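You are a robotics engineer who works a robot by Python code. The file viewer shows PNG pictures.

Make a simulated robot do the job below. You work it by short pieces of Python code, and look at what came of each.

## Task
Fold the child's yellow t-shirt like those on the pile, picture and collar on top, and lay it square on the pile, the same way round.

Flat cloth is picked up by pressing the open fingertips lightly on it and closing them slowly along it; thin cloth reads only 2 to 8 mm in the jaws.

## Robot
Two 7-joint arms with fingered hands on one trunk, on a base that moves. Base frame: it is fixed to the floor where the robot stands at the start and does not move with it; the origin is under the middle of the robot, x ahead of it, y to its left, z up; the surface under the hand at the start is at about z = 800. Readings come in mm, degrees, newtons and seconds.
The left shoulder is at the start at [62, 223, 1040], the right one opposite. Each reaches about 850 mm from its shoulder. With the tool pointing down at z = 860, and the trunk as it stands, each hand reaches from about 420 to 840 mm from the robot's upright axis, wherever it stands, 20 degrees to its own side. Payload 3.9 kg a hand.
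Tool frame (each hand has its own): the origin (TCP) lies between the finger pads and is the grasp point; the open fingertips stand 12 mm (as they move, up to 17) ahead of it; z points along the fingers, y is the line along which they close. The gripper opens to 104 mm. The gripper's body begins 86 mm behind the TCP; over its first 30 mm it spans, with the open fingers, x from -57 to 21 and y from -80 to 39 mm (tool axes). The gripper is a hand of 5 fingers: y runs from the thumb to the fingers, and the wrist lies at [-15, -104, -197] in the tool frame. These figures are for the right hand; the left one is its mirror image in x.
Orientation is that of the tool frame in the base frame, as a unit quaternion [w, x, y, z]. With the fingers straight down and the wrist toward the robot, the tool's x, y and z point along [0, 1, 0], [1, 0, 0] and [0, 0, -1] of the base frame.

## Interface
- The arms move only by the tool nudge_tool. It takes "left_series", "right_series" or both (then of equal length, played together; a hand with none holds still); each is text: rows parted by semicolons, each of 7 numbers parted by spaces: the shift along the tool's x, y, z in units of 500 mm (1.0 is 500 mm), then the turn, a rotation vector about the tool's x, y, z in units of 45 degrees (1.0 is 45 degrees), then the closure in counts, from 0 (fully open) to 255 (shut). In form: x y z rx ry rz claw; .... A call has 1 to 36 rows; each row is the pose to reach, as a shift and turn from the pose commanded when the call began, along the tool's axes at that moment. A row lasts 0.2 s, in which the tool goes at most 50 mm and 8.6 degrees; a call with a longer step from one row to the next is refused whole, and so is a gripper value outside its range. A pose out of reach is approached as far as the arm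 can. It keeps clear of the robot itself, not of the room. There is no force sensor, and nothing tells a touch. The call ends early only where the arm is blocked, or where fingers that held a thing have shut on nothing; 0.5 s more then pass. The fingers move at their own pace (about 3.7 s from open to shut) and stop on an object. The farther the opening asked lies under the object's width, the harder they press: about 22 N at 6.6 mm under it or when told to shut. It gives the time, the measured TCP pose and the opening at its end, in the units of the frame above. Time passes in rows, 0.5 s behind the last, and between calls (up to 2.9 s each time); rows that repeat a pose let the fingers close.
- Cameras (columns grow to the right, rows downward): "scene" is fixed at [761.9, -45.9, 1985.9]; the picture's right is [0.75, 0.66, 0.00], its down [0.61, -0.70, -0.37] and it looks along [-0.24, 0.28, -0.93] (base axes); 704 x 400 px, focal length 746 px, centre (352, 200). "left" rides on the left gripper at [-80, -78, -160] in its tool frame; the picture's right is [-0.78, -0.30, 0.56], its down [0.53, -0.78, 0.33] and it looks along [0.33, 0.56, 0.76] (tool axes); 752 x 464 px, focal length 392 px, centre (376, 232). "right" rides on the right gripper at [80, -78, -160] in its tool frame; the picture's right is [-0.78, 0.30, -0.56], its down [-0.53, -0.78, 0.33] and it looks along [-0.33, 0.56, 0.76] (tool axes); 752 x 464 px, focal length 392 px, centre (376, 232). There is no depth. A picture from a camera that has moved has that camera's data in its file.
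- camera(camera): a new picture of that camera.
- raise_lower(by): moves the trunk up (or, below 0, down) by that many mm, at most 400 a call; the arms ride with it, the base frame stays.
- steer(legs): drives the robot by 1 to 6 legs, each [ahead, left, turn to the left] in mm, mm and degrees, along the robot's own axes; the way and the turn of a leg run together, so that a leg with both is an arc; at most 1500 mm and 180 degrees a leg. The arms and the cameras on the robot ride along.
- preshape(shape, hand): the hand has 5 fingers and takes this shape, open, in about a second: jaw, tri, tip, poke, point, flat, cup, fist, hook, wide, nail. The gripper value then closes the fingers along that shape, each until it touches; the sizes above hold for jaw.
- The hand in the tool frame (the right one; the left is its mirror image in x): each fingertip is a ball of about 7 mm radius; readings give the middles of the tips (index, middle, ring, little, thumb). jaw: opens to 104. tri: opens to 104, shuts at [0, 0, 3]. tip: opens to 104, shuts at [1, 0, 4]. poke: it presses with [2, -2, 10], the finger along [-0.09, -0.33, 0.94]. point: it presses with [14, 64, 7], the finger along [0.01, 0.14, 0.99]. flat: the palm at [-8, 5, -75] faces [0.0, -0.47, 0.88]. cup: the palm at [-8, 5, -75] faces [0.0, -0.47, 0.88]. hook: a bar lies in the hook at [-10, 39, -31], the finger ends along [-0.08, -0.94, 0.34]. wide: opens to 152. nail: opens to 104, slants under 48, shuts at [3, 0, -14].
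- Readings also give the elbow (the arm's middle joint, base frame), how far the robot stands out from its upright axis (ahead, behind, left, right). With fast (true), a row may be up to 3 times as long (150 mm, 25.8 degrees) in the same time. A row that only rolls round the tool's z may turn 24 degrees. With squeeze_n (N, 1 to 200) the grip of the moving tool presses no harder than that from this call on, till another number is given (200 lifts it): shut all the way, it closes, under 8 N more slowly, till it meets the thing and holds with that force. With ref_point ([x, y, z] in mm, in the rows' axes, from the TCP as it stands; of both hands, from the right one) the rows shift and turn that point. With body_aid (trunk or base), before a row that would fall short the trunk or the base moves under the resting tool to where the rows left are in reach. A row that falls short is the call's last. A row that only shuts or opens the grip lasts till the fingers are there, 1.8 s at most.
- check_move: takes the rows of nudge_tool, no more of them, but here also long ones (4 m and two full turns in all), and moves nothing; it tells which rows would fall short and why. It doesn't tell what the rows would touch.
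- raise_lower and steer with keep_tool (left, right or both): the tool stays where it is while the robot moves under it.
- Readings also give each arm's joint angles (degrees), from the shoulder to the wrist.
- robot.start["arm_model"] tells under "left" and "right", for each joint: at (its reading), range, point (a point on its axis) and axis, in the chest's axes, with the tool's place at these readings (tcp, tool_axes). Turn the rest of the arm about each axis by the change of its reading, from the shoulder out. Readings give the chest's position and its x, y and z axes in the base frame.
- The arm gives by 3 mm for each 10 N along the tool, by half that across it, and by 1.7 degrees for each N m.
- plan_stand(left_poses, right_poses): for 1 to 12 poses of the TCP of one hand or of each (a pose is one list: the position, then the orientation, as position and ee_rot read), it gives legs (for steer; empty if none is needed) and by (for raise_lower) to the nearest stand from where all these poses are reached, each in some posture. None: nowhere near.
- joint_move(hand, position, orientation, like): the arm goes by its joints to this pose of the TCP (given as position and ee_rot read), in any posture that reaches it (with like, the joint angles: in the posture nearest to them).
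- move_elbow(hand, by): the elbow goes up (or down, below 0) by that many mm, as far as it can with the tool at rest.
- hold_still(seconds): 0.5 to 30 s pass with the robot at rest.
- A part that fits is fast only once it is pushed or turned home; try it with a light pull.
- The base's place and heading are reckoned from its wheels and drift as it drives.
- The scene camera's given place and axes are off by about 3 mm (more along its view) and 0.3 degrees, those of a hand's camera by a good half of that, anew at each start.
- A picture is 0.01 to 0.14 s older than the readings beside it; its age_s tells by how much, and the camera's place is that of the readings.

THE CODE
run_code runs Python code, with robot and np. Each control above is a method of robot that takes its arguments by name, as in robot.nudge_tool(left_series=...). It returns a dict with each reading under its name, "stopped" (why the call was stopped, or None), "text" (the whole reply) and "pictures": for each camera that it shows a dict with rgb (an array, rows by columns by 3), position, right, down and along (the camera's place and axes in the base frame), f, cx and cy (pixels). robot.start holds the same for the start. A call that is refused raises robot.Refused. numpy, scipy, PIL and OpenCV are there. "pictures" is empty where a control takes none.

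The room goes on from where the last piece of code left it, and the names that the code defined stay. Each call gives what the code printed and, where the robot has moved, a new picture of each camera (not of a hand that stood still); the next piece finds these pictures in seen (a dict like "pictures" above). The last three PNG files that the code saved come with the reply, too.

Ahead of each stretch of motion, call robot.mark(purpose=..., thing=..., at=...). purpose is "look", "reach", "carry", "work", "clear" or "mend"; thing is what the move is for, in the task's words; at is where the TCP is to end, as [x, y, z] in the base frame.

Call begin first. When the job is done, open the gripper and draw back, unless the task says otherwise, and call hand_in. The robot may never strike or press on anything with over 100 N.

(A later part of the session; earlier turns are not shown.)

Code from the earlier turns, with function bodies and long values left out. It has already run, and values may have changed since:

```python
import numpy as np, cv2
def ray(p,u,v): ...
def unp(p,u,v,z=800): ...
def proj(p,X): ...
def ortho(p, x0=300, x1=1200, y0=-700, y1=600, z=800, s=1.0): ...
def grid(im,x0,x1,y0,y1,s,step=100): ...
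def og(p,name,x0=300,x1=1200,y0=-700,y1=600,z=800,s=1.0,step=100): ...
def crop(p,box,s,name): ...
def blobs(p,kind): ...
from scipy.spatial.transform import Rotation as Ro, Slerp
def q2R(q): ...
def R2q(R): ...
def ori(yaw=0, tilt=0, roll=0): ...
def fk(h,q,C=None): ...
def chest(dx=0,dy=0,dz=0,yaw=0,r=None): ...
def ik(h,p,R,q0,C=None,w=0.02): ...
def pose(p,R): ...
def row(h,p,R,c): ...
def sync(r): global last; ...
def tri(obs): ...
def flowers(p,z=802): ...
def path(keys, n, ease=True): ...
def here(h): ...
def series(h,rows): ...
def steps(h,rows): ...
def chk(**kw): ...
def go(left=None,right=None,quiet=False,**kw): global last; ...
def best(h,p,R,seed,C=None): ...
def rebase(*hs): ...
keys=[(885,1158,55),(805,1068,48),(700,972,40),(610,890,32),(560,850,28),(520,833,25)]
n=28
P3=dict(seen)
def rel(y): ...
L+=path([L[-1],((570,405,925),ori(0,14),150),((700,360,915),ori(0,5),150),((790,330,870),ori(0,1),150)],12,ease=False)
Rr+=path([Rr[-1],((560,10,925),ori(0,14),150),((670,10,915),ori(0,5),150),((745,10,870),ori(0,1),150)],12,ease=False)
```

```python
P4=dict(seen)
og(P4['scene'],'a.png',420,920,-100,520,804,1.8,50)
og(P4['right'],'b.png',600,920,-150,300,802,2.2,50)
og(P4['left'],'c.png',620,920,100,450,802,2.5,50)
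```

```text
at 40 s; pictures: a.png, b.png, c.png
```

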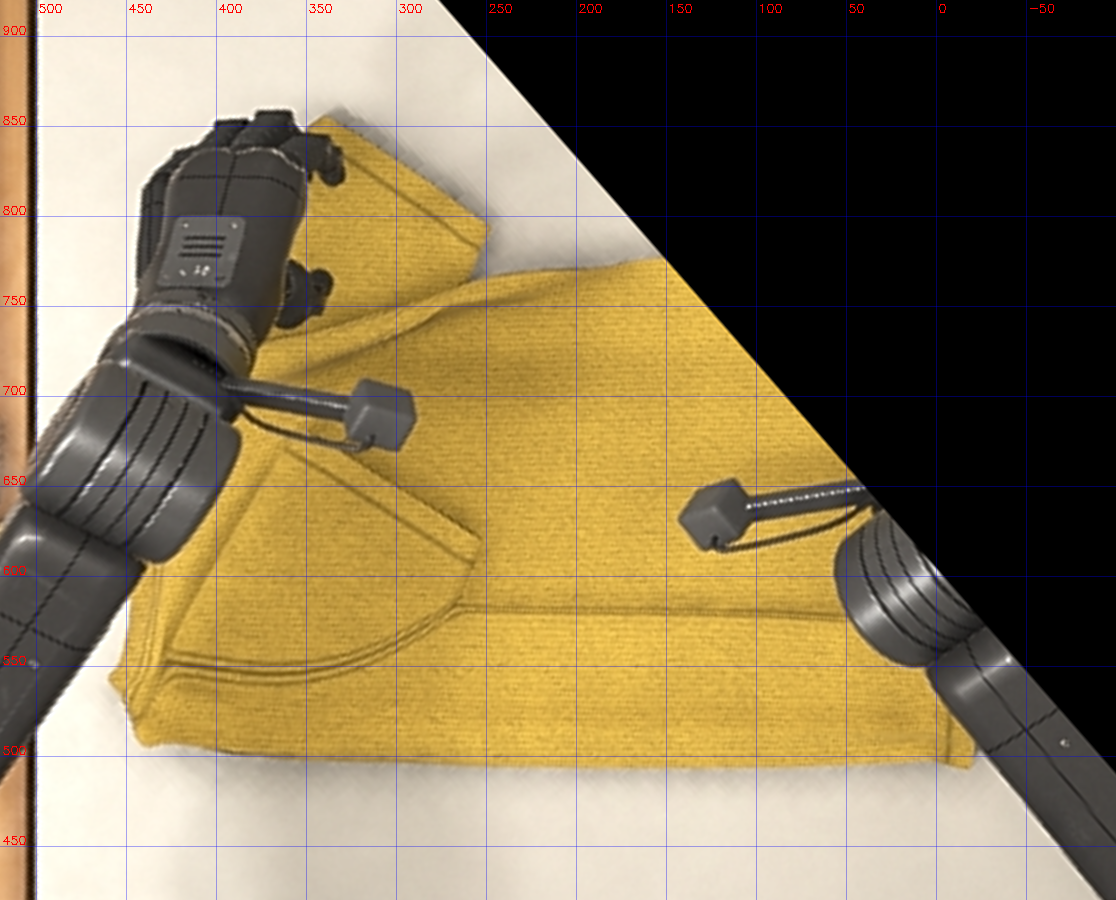

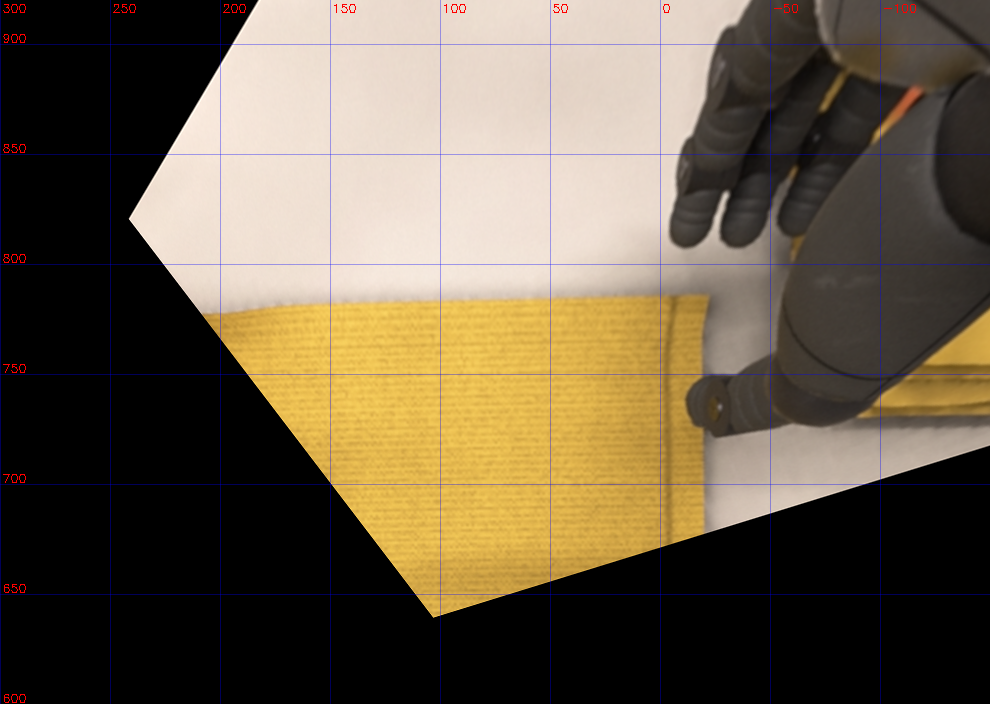

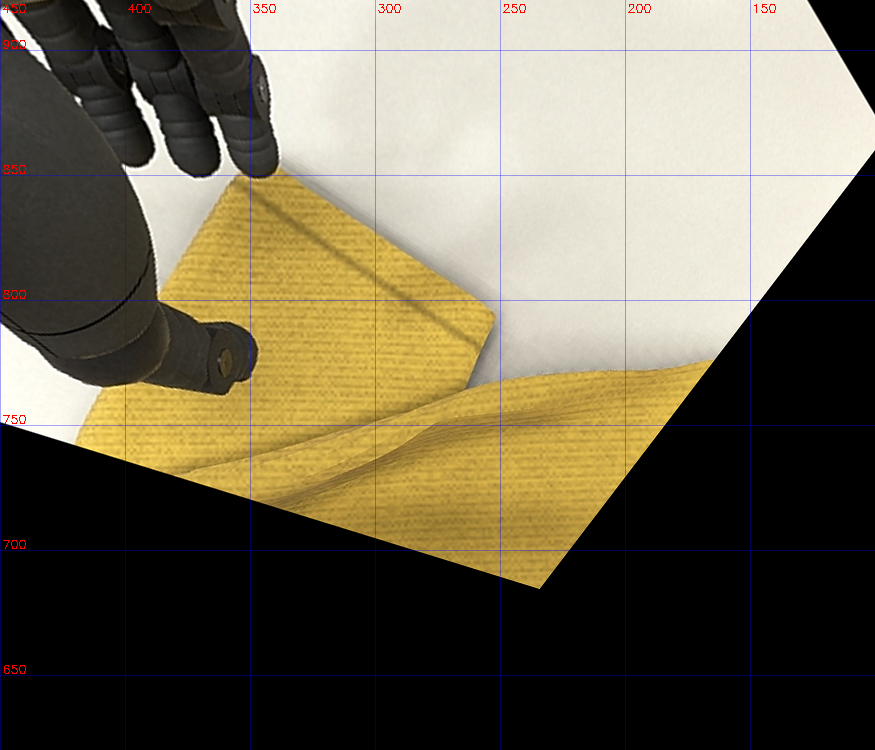

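```python
n=7
L=path([here('left'),((805,330,835),ori(0,1),150),((808,330,811.3),ori(0,1),150)],n)
Rr=path([here('right'),((755,8,835),ori(0,1),166),((757.5,8,811.3),ori(0,1),168)],n)
L+=[L[-1]];Rr+=[Rr[-1]]
r=go(L,Rr,quiet=True); print(r['left_position'],r['right_position'],r['right_gripper_width'])
robot.mark(purpose='work',thing="pinch the far sleeve and hem corner of the yellow t-shirt",at=[808,330,812])
m=11
L=[((808,330,811.3),ori(0,1),c) for c in np.linspace(150,255,m+1)[1:]]
Rr=[((757.5-17*(i+1)/m,8,811.3),ori(0,1),168+87*(i+1)/m) for i in range(m)]
L+=[L[-1]]*2;Rr+=[Rr[-1]]*2
r=go(L,Rr)
```

```text
[809.1, 329.4, 813.4] [757.9, 7.4, 814.0] 35.9
left cmd [808.  330.  811.3] meas [808.7, 329.2, 812.6] rot err 0.4 w 6.9 elbow [427.0, 481.0, 1020.0] q [96.7, 11.7, -87.9, 41.9, 64.6, -55.8, 37.2] 
   tips [[-5.2, 12.0, 3.7], [10.6, 6.6, 1.6], [28.4, 5.4, 0.2], [43.0, 8.0, -11.6], [-0.4, -2.2, 0.0]]
right cmd [740.5   8.  811.3] meas [740.8, 7.8, 812.5] rot err 0.2 w 4.9 elbow [382.0, -181.0, 1025.0] q [97.1, 34.4, -90.1, 73.4, 61.0, -58.7, 47.0] 
   tips [[5.2, 11.0, 3.9], [-11.7, 8.5, 3.5], [-26.7, 4.1, 0.0], [-42.3, 6.2, -11.6], [0.4, -1.7, 0.4]]
at 45 s; pictures: scene, right, left
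```

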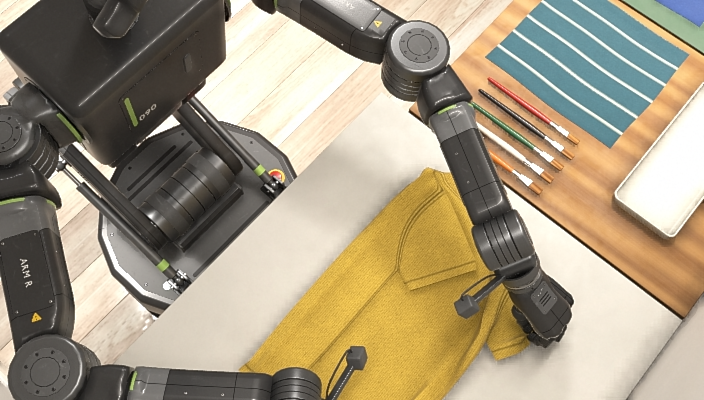

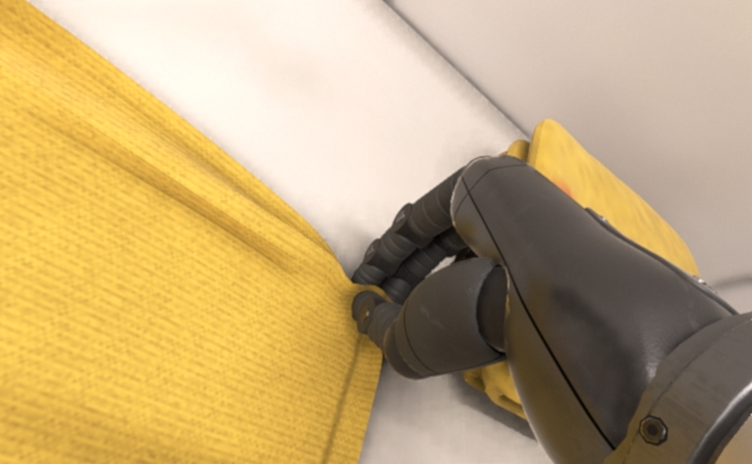

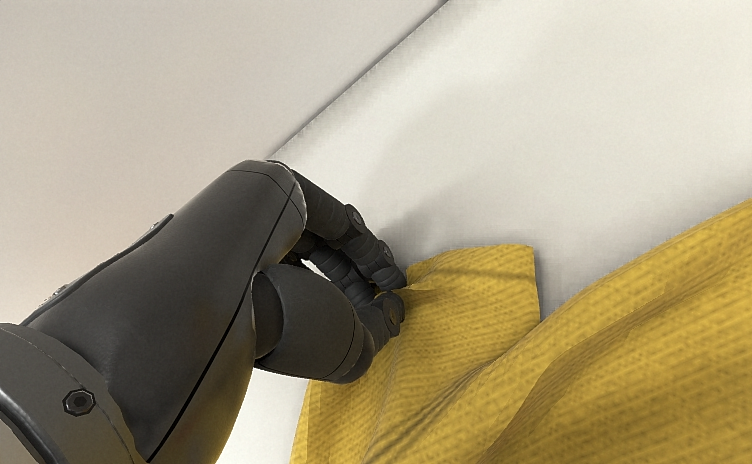

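```python
P5=dict(seen)
og(P5['scene'],'a.png',420,920,-100,520,804,1.8,50)
og(P5['left'],'c.png',680,920,150,450,802,3,50)
crop(P5['scene'],(400,180,600,400),4,'b.png')
```

```text
at 45 s; pictures: a.png, c.png, b.png
```

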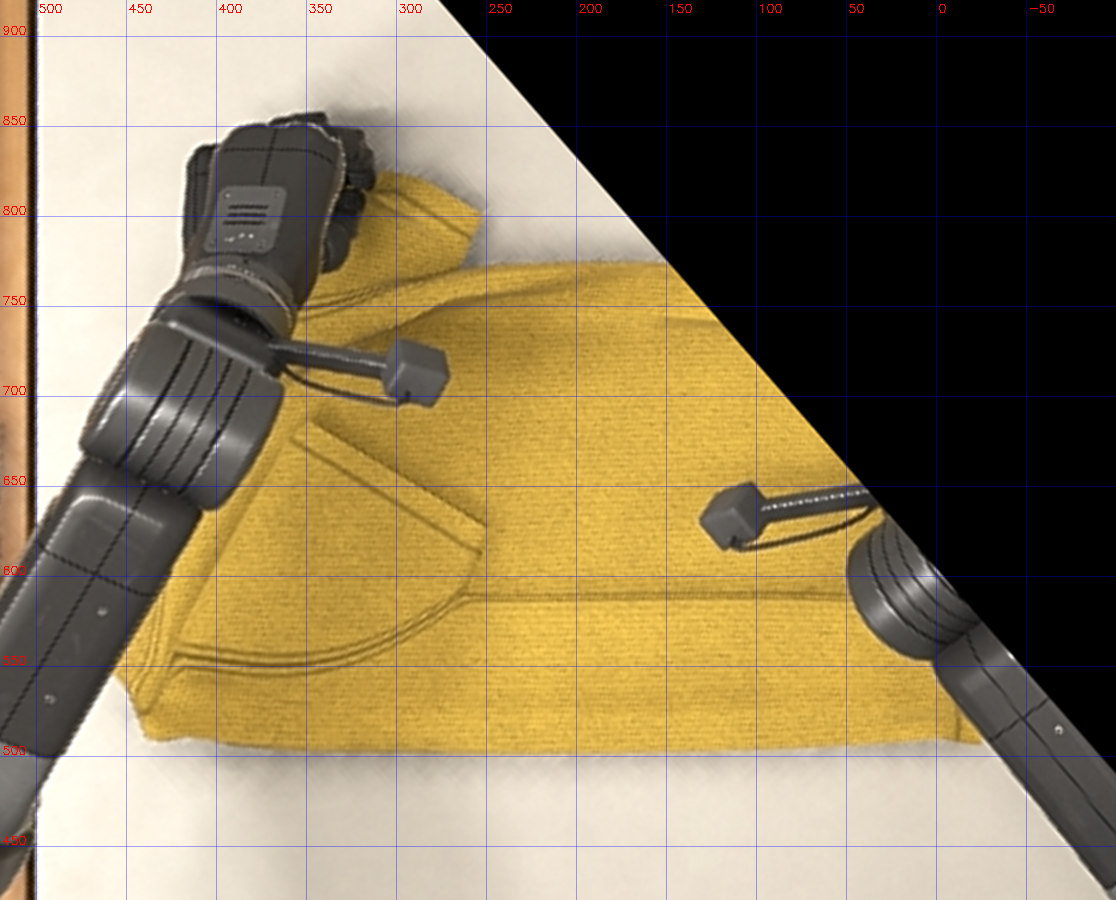

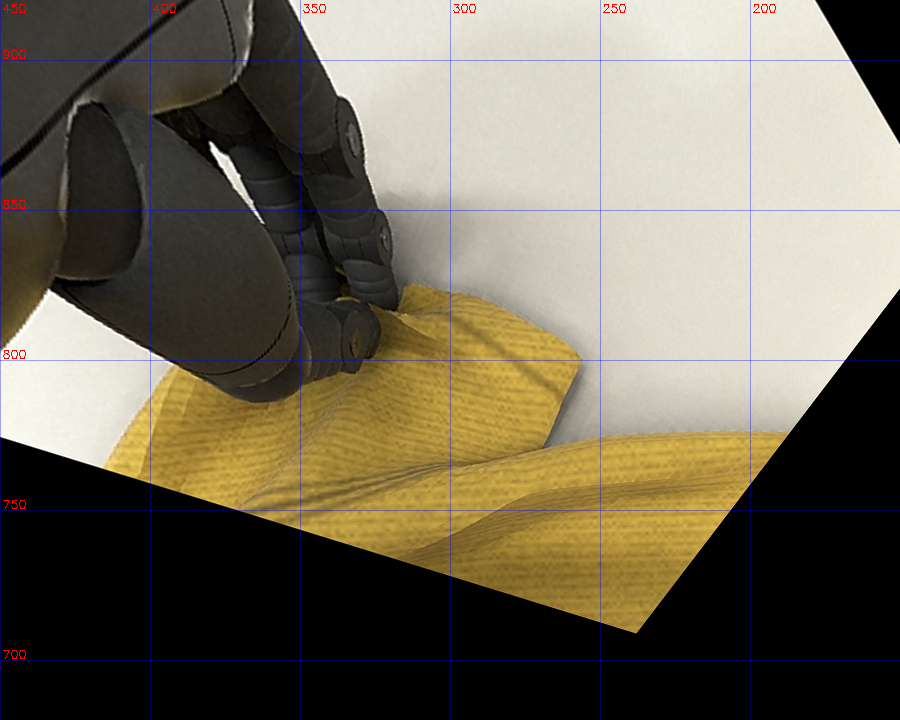

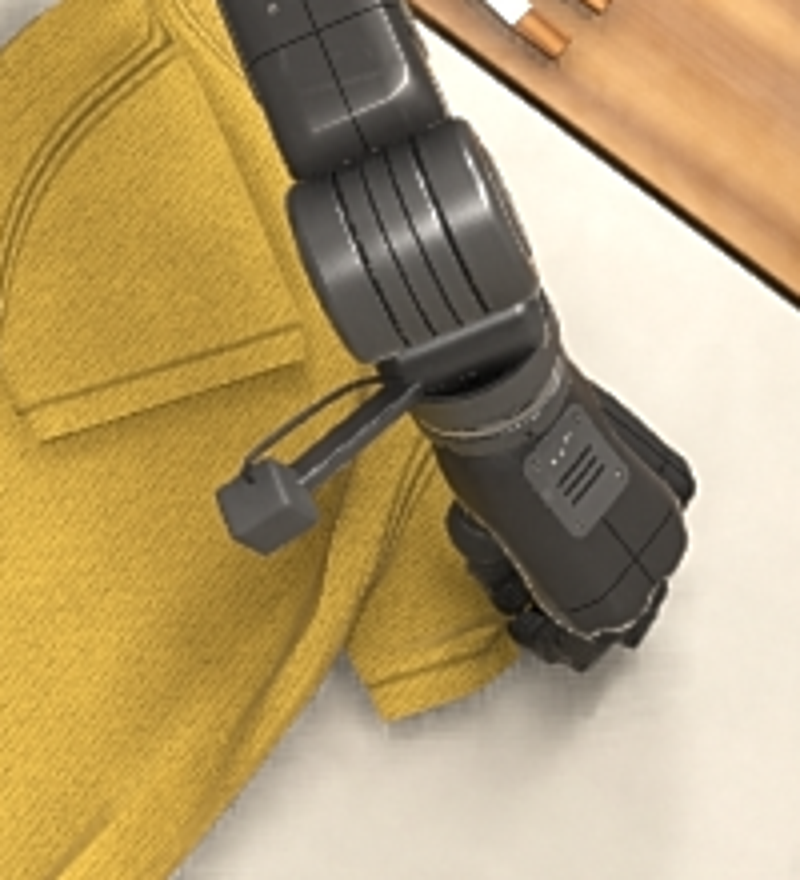

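```python
from scipy.interpolate import PchipInterpolator
def easef(n,a=0.22):
    t=np.arange(1,n+1)/n; v=1/(1-a)
    return np.clip(np.where(t<a,v*t*t/(2*a),np.where(t>1-a,1-v*(1-t)**2/(2*a),v*(t-a/2))),0,1)
def path2(kL,kR,n,ease=True):
    def seg(k):
        return np.array([max(np.linalg.norm(np.array(b[0],float)-np.array(a[0],float)),np.degrees((a[1].inv()*b[1]).magnitude())*3,1e-3) for a,b in zip(k,k[1:])])
    s=np.r_[0,np.cumsum(np.maximum(seg(kL),seg(kR)))]; s/=s[-1]
    t=easef(n) if ease else np.arange(1,n+1)/n
    out=[]
    for k in (kL,kR):
        Pi=PchipInterpolator(s,np.array([x[0] for x in k],float))(t); Ri=Slerp(s,Ro.concatenate([x[1] for x in k]))(t); ci=np.interp(t,s,[x[2] for x in k])
        out.append([(Pi[i],Ri[i],ci[i]) for i in range(n)])
    return out
robot.mark(purpose='work',thing="fold the far side of the yellow t-shirt in",at=[588,335,833])
ts=[2,7,14,20,24,27]
kL=[here('left')]+[(p,ori(0,t),255) for p,t in zip([(818,331,842),(792,332,895),(722,334,936),(652,335,908),(607,335,862),(588,335,833)],ts)]
kR=[here('right')]+[(p,ori(0,t),255) for p,t in zip([(742,8,822),(735,8,838),(718,8,852),(698,8,847),(686,8,837),(679,8,829)],ts)]
L,Rr=path2(kL,kR,24)
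print(steps('left',L),steps('right',Rr))
r=go(L,Rr)
```

```text
(np.float64(20.3), np.float64(1.6)) (np.float64(5.7), np.float64(1.6))
left cmd [588. 335. 833.] meas [588.5, 335.4, 832.6] rot err 0.1 w 2.5 elbow [353.0, 645.0, 1014.0] q [95.1, 43.5, -100.4, 126.0, 13.6, -80.6, 95.6] 
   tips [[-7.9, 10.2, 4.6], [10.7, 5.8, 3.3], [27.3, 2.8, -0.2], [42.0, 6.7, -12.0], [-1.3, -0.7, 0.2]]
right cmd [679.   8. 829.] meas [679.5, 7.5, 829.1] rot err 0.5 w 2.3 elbow [321.0, -252.0, 996.0] q [89.1, 50.5, -90.2, 108.2, 17.4, -58.8, 80.8] 
   tips [[6.9, 9.1, 2.8], [-11.2, 7.6, 3.0], [-26.7, 2.9, 0.8], [-43.1, 4.9, -12.4], [0.4, -1.7, 0.4]]
at 50 s; pictures: scene, right, left
```

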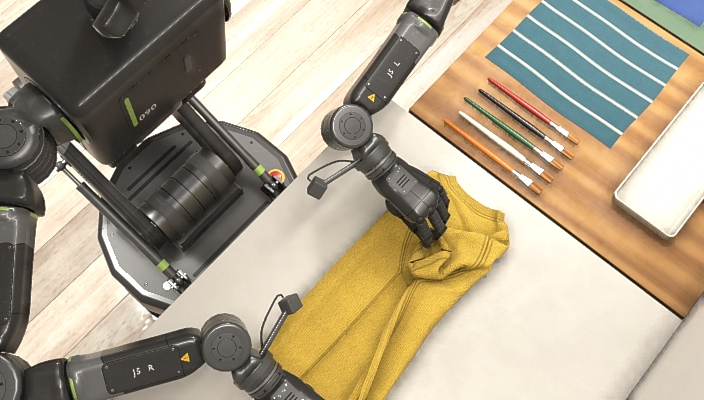

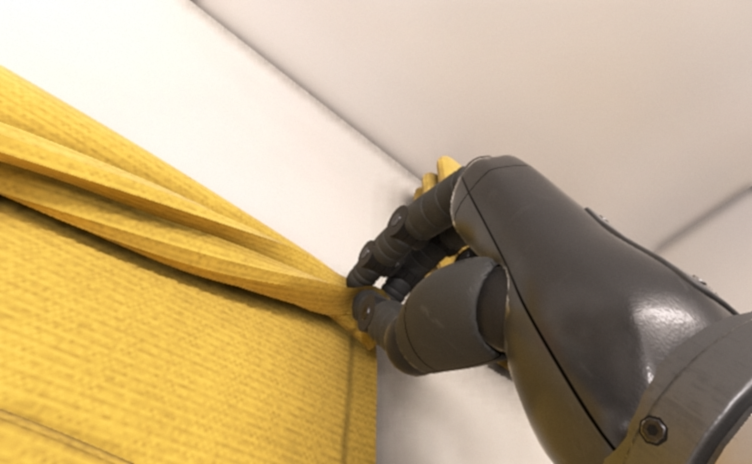

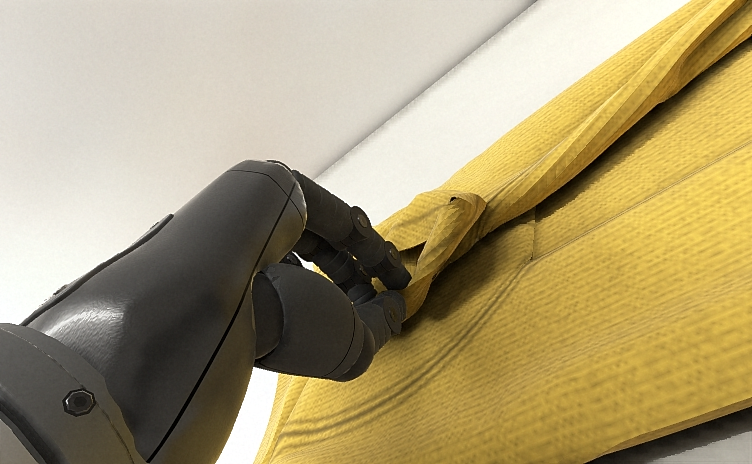

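```python
P6=dict(seen)
og(P6['scene'],'a.png',440,800,-50,520,808,2.2,50)
crop(P6['scene'],(320,160,540,400),4.5,'b.png')
crop(P6['left'],(340,0,752,340),3,'c.png')
```

```text
at 50 s; pictures: a.png, b.png, c.png
```

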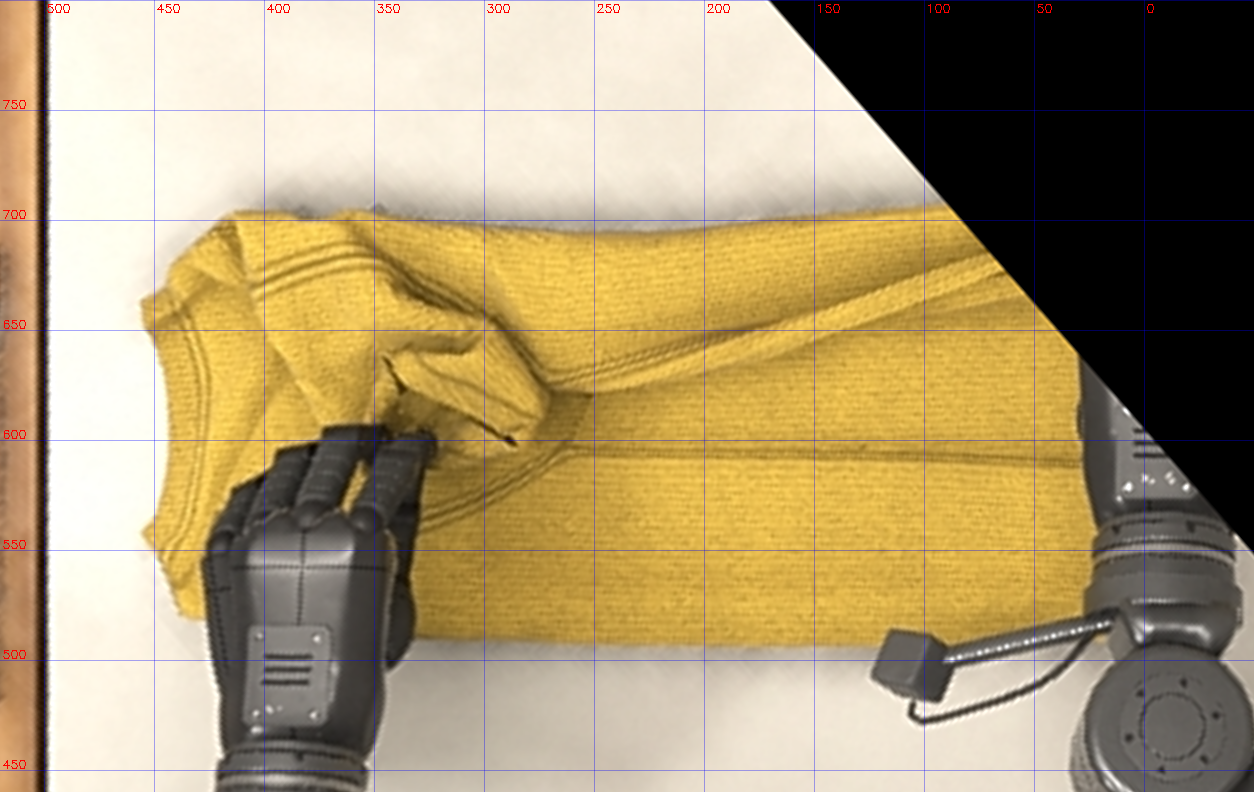

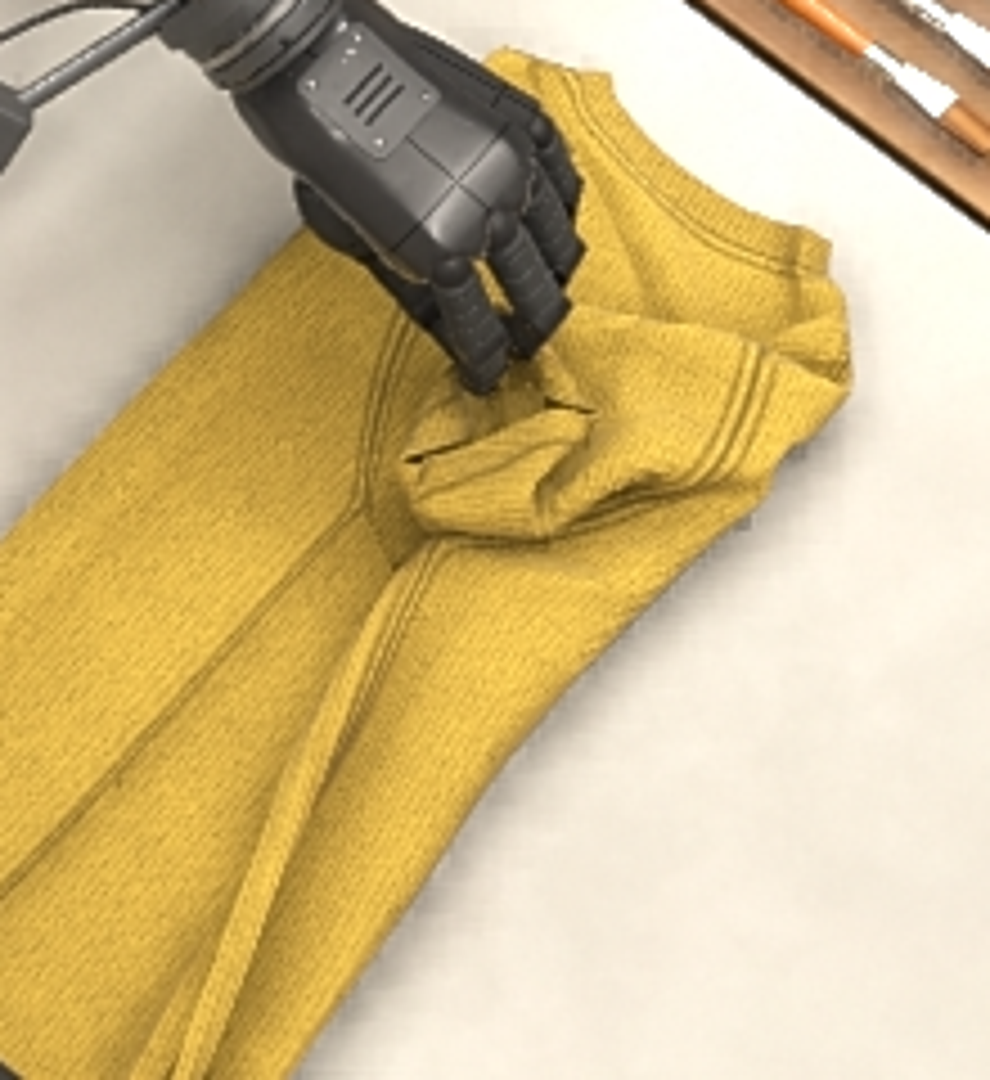

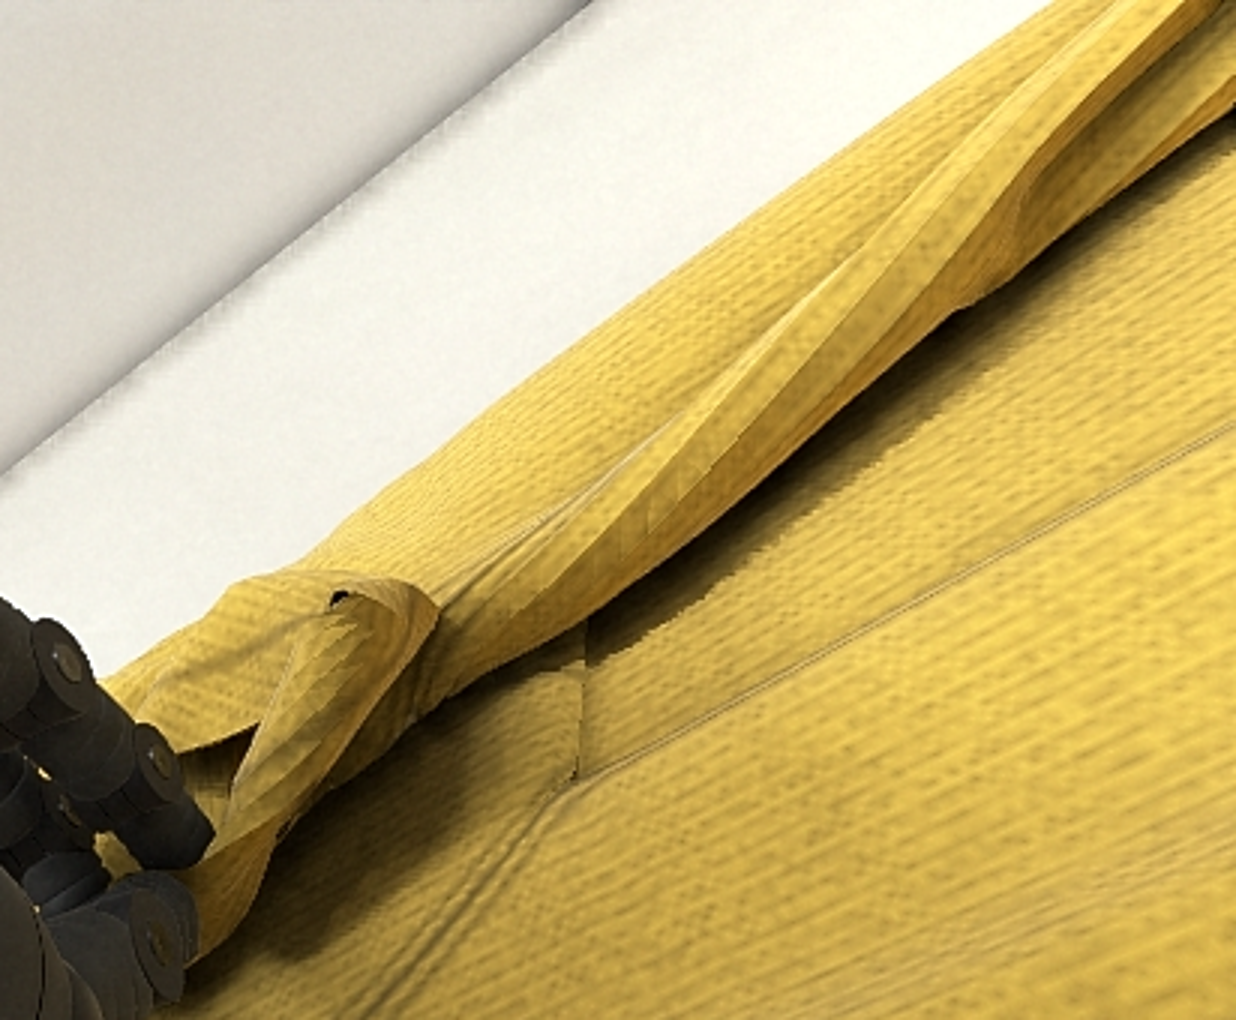

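```python
robot.mark(purpose='work',thing="let go and brush the folded side of the yellow t-shirt flat",at=[500,335,835])
L=[((586,335,832),ori(0,23),235),((584,335,831),ori(0,19),220),((582,335,831),ori(0,15),205),((579,335,831),ori(0,11),190),((575,335,831),ori(0,7),178)]
Rr=[((677,8,827),ori(0,23),235),((675,8,826),ori(0,19),220),((673,8,826),ori(0,15),205),((670,8,825),ori(0,11),190),((666,8,825),ori(0,7),178)]
a,b=path2([L[-1],((555,335,831),ori(0,0),178),((520,335,831),ori(0,-4),178),((500,335,836),ori(0,-3),178)],[Rr[-1],((646,8,825),ori(0,0),178),((612,8,825),ori(0,-4),178),((592,8,831),ori(0,-3),178)],8,ease=False)
L+=a;Rr+=b
a,b=path2([L[-1],((492,340,865),ori(0,0),170),((490,370,930),ori(0,0),160)],[Rr[-1],((584,10,860),ori(0,0),170),((570,30,930),ori(0,0),160)],6,ease=False)
print(steps('left',L+a),steps('right',Rr+b)); chk(left=L+a,right=Rr+b)
```

```text
(np.float64(17.9), np.float64(4.0)) (np.float64(17.9), np.float64(4.0))
['every row is in reach']
at 50 s; pictures: scene
```

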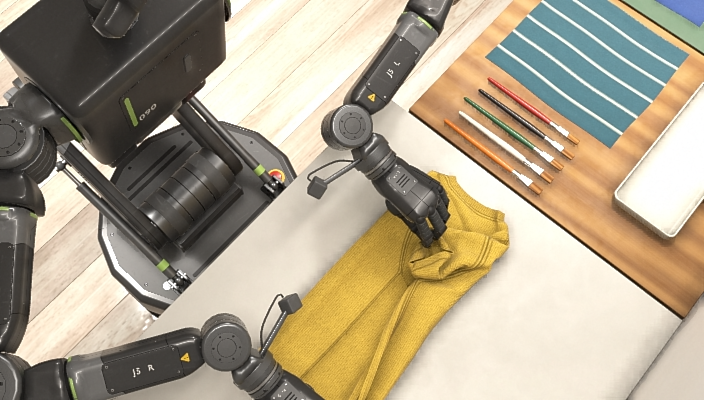

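```python
r=go(L+a,Rr+b)
P7={'scene':robot.camera(camera='scene')['pictures']['scene']}
og(P7['scene'],'a.png',440,800,-50,520,808,2.2,50)
```

```text
left cmd [490. 370. 930.] meas [490.6, 371.1, 929.8] rot err 0.2 w 38.2 elbow [314.0, 679.0, 1095.0] q [114.8, 51.8, -86.4, 131.0, 69.8, -88.4, 79.2] 
   tips [[-5.8, 25.8, 3.7], [10.6, 25.3, 4.3], [27.4, 27.6, 0.2], [41.9, 27.6, -11.4], [0.1, -26.6, 2.9]]
right cmd [570.  30. 930.] meas [570.5, 29.8, 929.7] rot err 0.4 w 38.4 elbow [325.0, -249.0, 1082.0] q [110.9, 49.6, -85.9, 114.5, 67.7, -82.8, 65.5] 
   tips [[6.4, 25.6, 4.1], [-11.2, 27.3, 3.4], [-27.1, 26.7, -0.3], [-43.6, 29.0, -11.7], [0.6, -26.8, 3.1]]
at 55 s; pictures: scene, right, left, a.png
```

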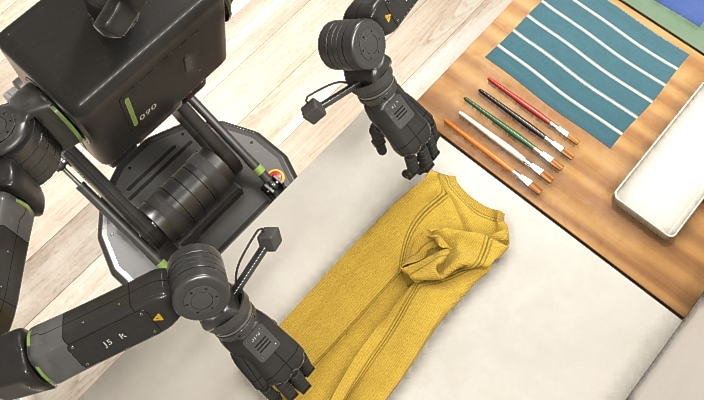

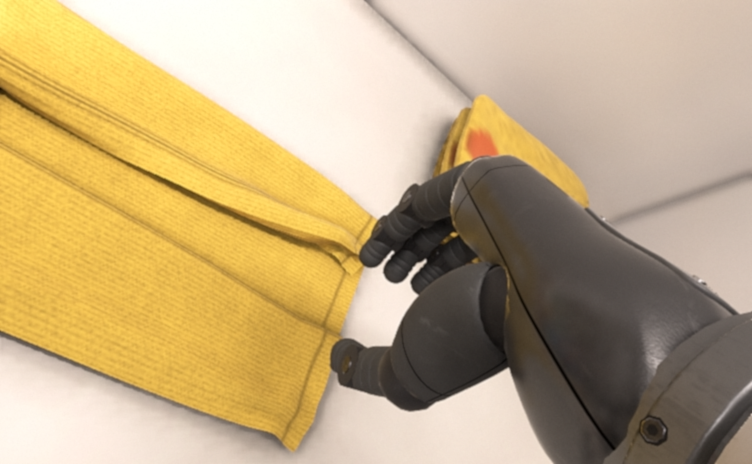

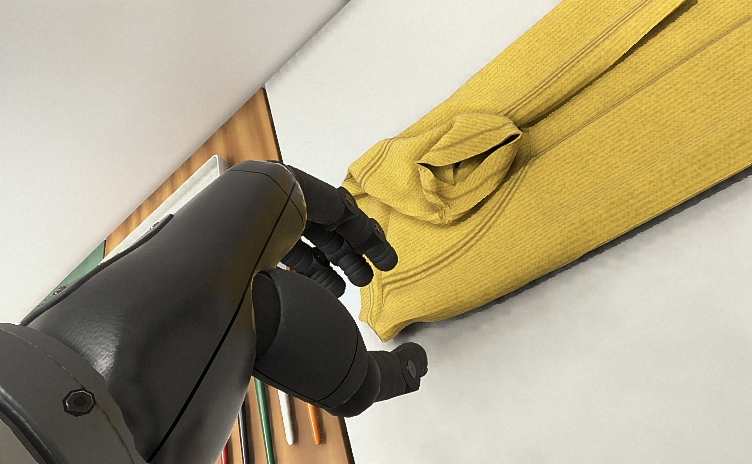

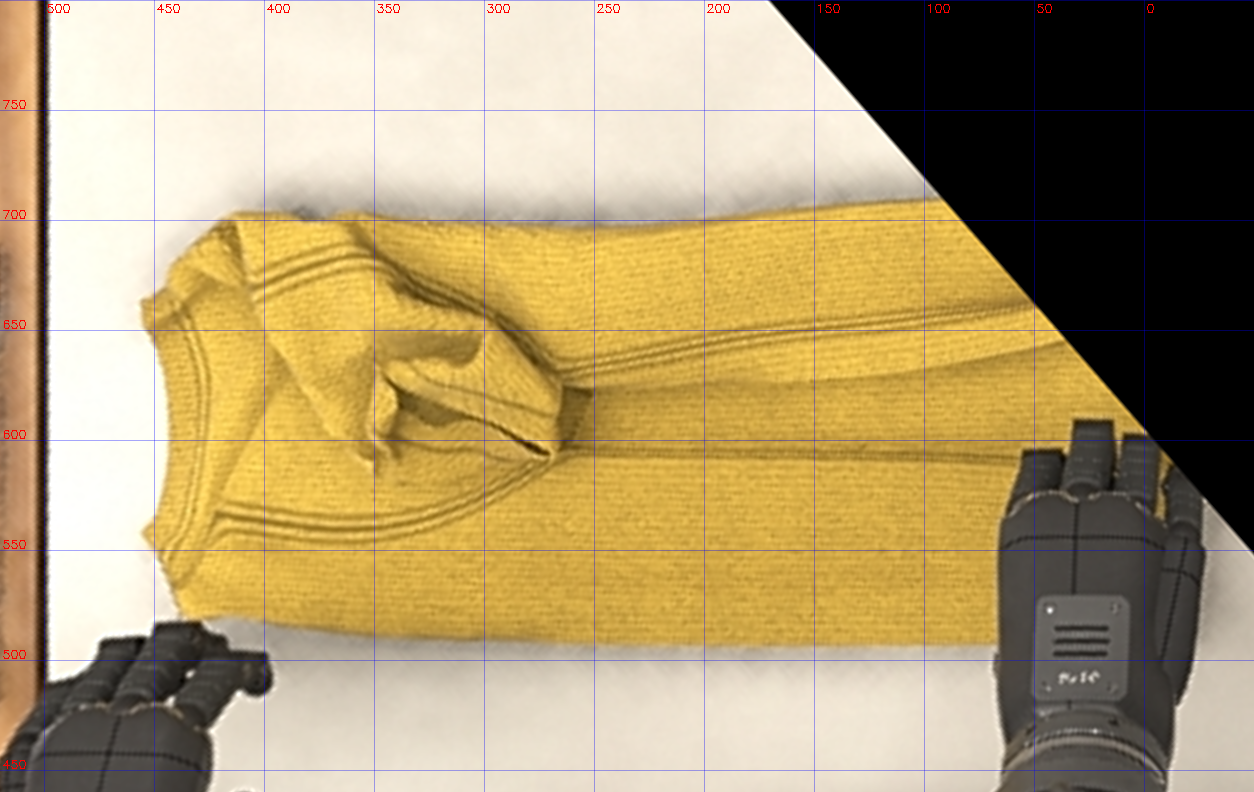

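```python
P7=dict(seen)
og(P7['right'],'a.png',460,780,-60,260,806,3,50)
crop(P7['left'],(330,60,560,350),4,'b.png')
crop(P7['scene'],(380,160,530,310),6,'c.png')
# heights of the bunch by stereo: cuff's lower corner, cuff's upper layer tip
for a_,b_ in [((401.5,268.5),(522,133)),((429,233),(448,222)),((437,246.5),(416,164))]:
    print(tri([(P7['scene'],a_),(P7['left'],b_)]))
```

```text
(array([598.67329148, 262.88196776, 833.0292619 ]), [[0.8, -0.4], [2.0, -0.4]])
(array([588.81323547, 349.3869529 , 800.53223517]), [[0.5, -0.5], [1.3, -0.4]])
(array([620.20479308, 332.9099784 , 847.34015666]), [[4.1, -4.1], [10.9, -4.0]])
at 55 s; pictures: a.png, b.png, c.png
```

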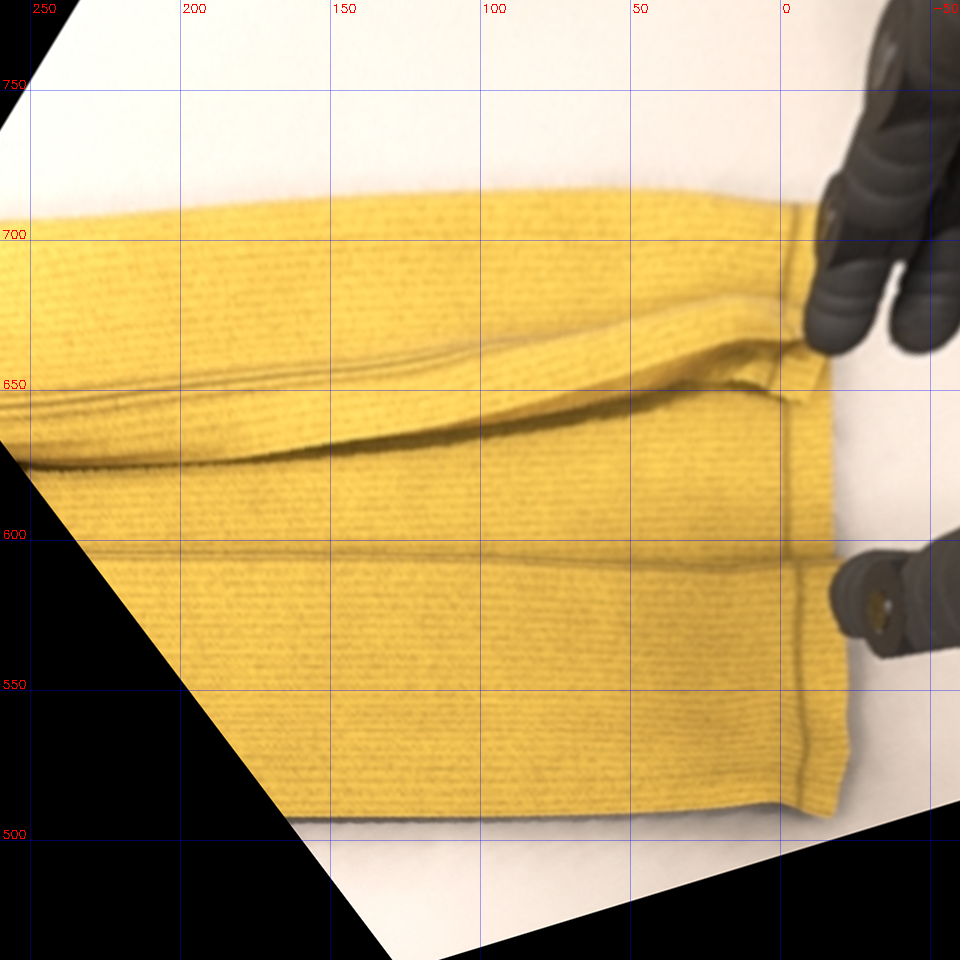

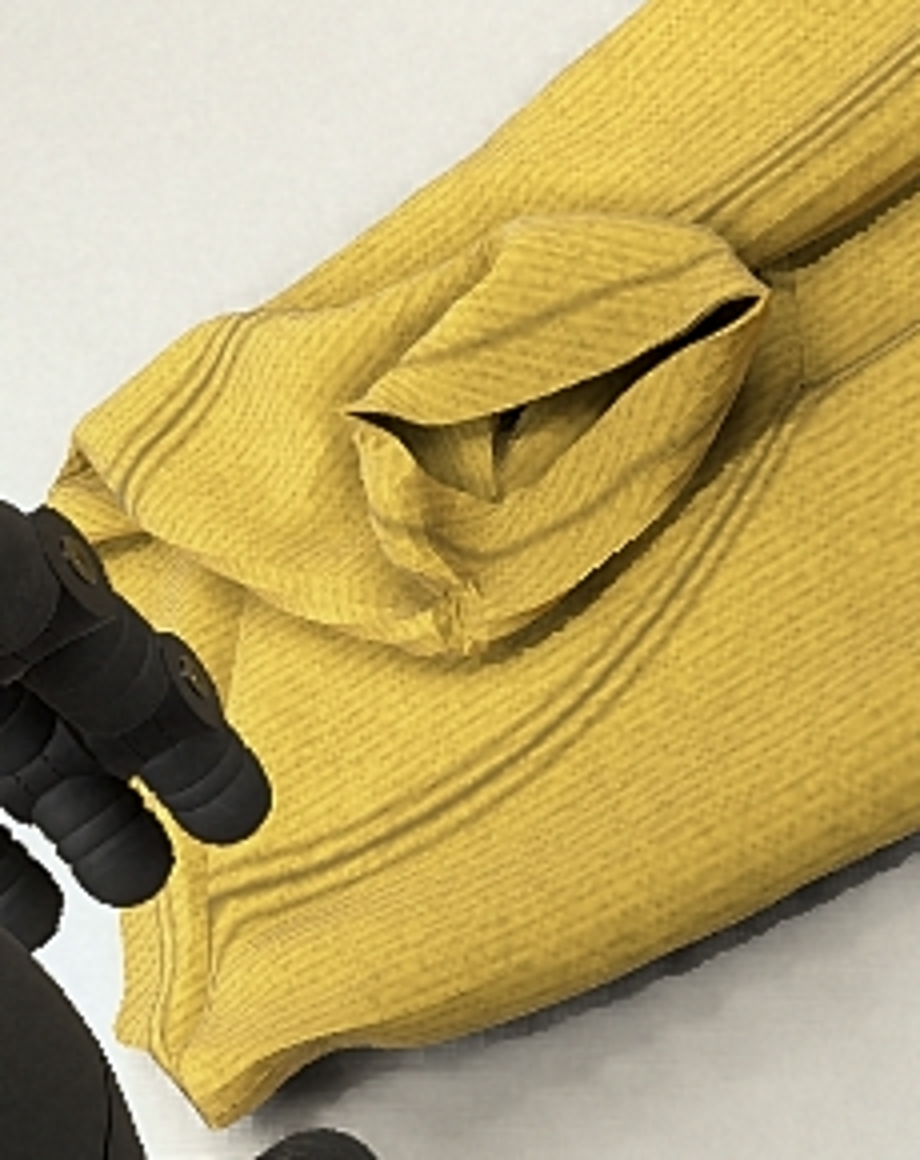

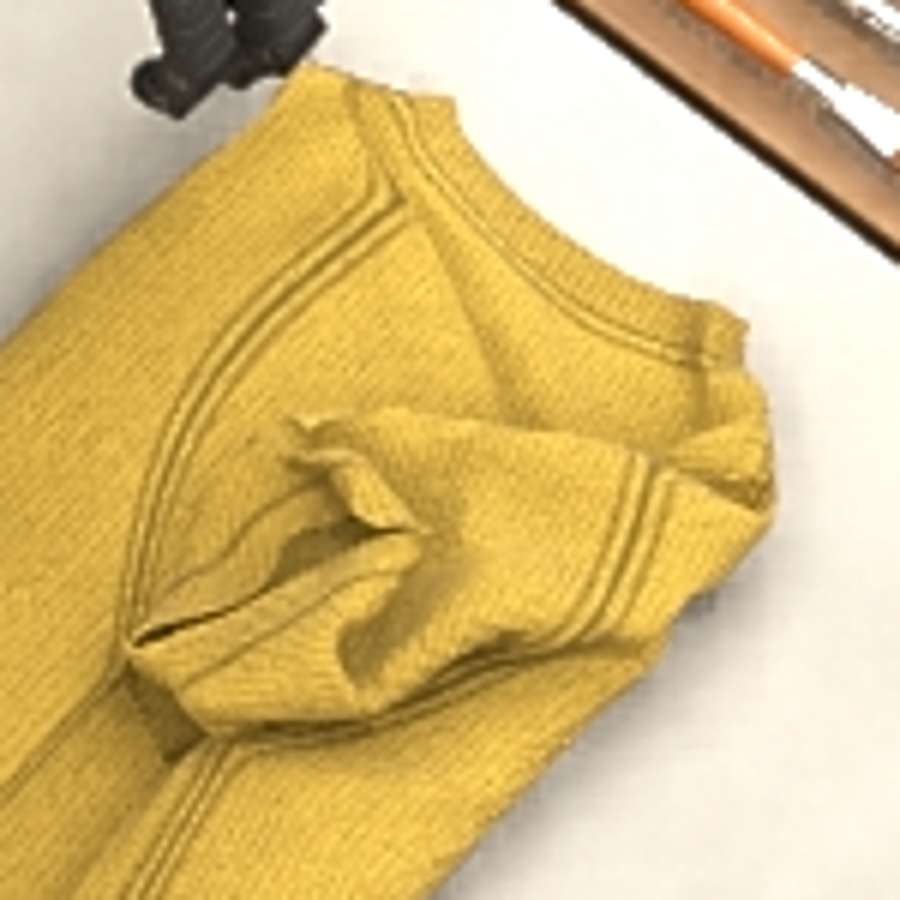

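```python
Lc=lambda u,v:(330+u/4,60+v/4)
Sc=lambda u,v:(380+u/6,160+v/6)
for nm,s_,l_ in [('cuff low corner',(130,645),(768,292)),('top layer kink',(420,530),(345,410)),('cuff top corner',(295,455),(465,615)),('bend',(355,700),(495,240)),('under layer kink',(300,530),(490,500)),('seam top',(640,452),(135,520)),('shoulder corner far',(775,510),(75,450)),('near corner',(305,68),(215,1128)),('armpit1',(125,655),(803,390)),('seam mid',(560,645),(245,315))]:
    X,e=tri([(P7['scene'],Sc(*s_)),(P7['left'],Lc(*l_))]); print(nm,X.round(0),e)
```

```text
cuff low corner [598. 263. 835.] [[0.5, -0.3], [1.3, -0.3]]
top layer kink [636. 342. 833.] [[1.1, -1.1], [2.8, -1.0]]
cuff top corner [593. 345. 806.] [[1.1, -1.0], [2.6, -0.8]]
bend [653. 296. 829.] [[2.0, -1.5], [4.6, -1.4]]
under layer kink [609. 327. 813.] [[1.3, -1.1], [3.2, -0.9]]
seam top [665. 406. 814.] [[0.7, -1.0], [1.8, -0.8]]
shoulder corner far [703. 418. 809.] [[0.4, -0.6], [0.9, -0.4]]
near corner [520. 439. 809.] [[0.9, -1.9], [3.6, -2.3]]
armpit1 [594. 267. 806.] [[0.1, -0.1], [0.1, -0.0]]
seam mid [684. 349. 826.] [[3.2, -3.4], [7.4, -3.0]]
at 55 s; pictures: none, as the robot has not moved
```

```python
robot.mark(purpose='mend',thing="folded-back cuff of the yellow t-shirt's second sleeve",at=[610,325,835])
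L=path([here('left'),((580,338,905),ori(0,-6),135),((620,326,868),ori(0,-10),128),((624,325,833),ori(0,-10),128)],11)
m=11
L2=[((624-16*(i+1)/m,325,833+2*(i+1)/m),ori(0,-10),128+127*(i+1)/m) for i in range(m)]
L2+=[L2[-1]]*2
print(steps('left',L)); chk(left=L+L2)
r=go(L+L2)
```

```text
(np.float64(24.3), np.float64(1.6))
['every row is in reach']
left cmd [608. 325. 835.] meas [608.7, 325.3, 834.3] rot err 0.1 w 0.0 elbow [384.0, 602.0, 1053.0] q [103.3, 34.4, -92.2, 97.8, 67.6, -77.3, 66.4] 
   tips [[-6.4, 4.6, 5.1], [11.2, 3.0, 4.2], [28.3, 0.4, 0.9], [43.1, 1.4, -12.2], [-0.1, -9.1, 4.1]]
at 60 s; pictures: scene, left
```

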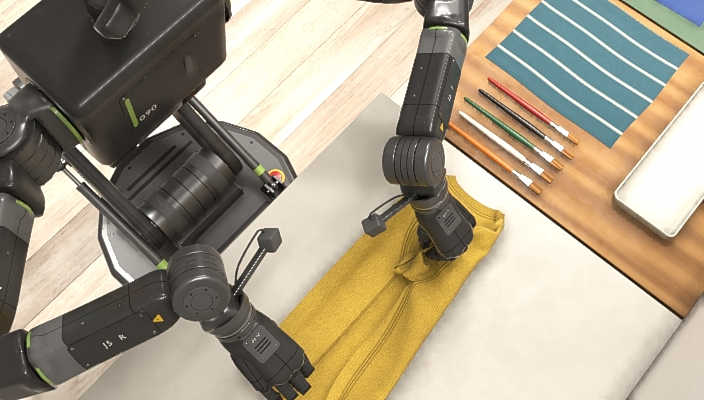

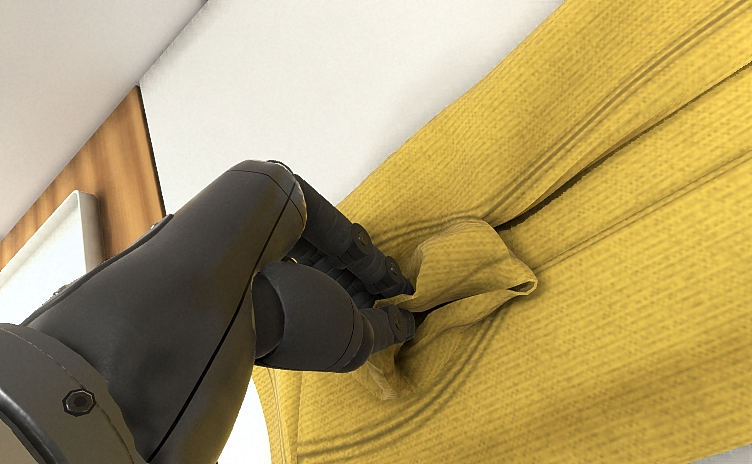

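```python
P8=dict(seen)
crop(P8['left'],(320,190,560,420),4.5,'b.png')
crop(P8['scene'],(380,160,530,310),6,'c.png')
```

```text
at 60 s; pictures: b.png, c.png
```

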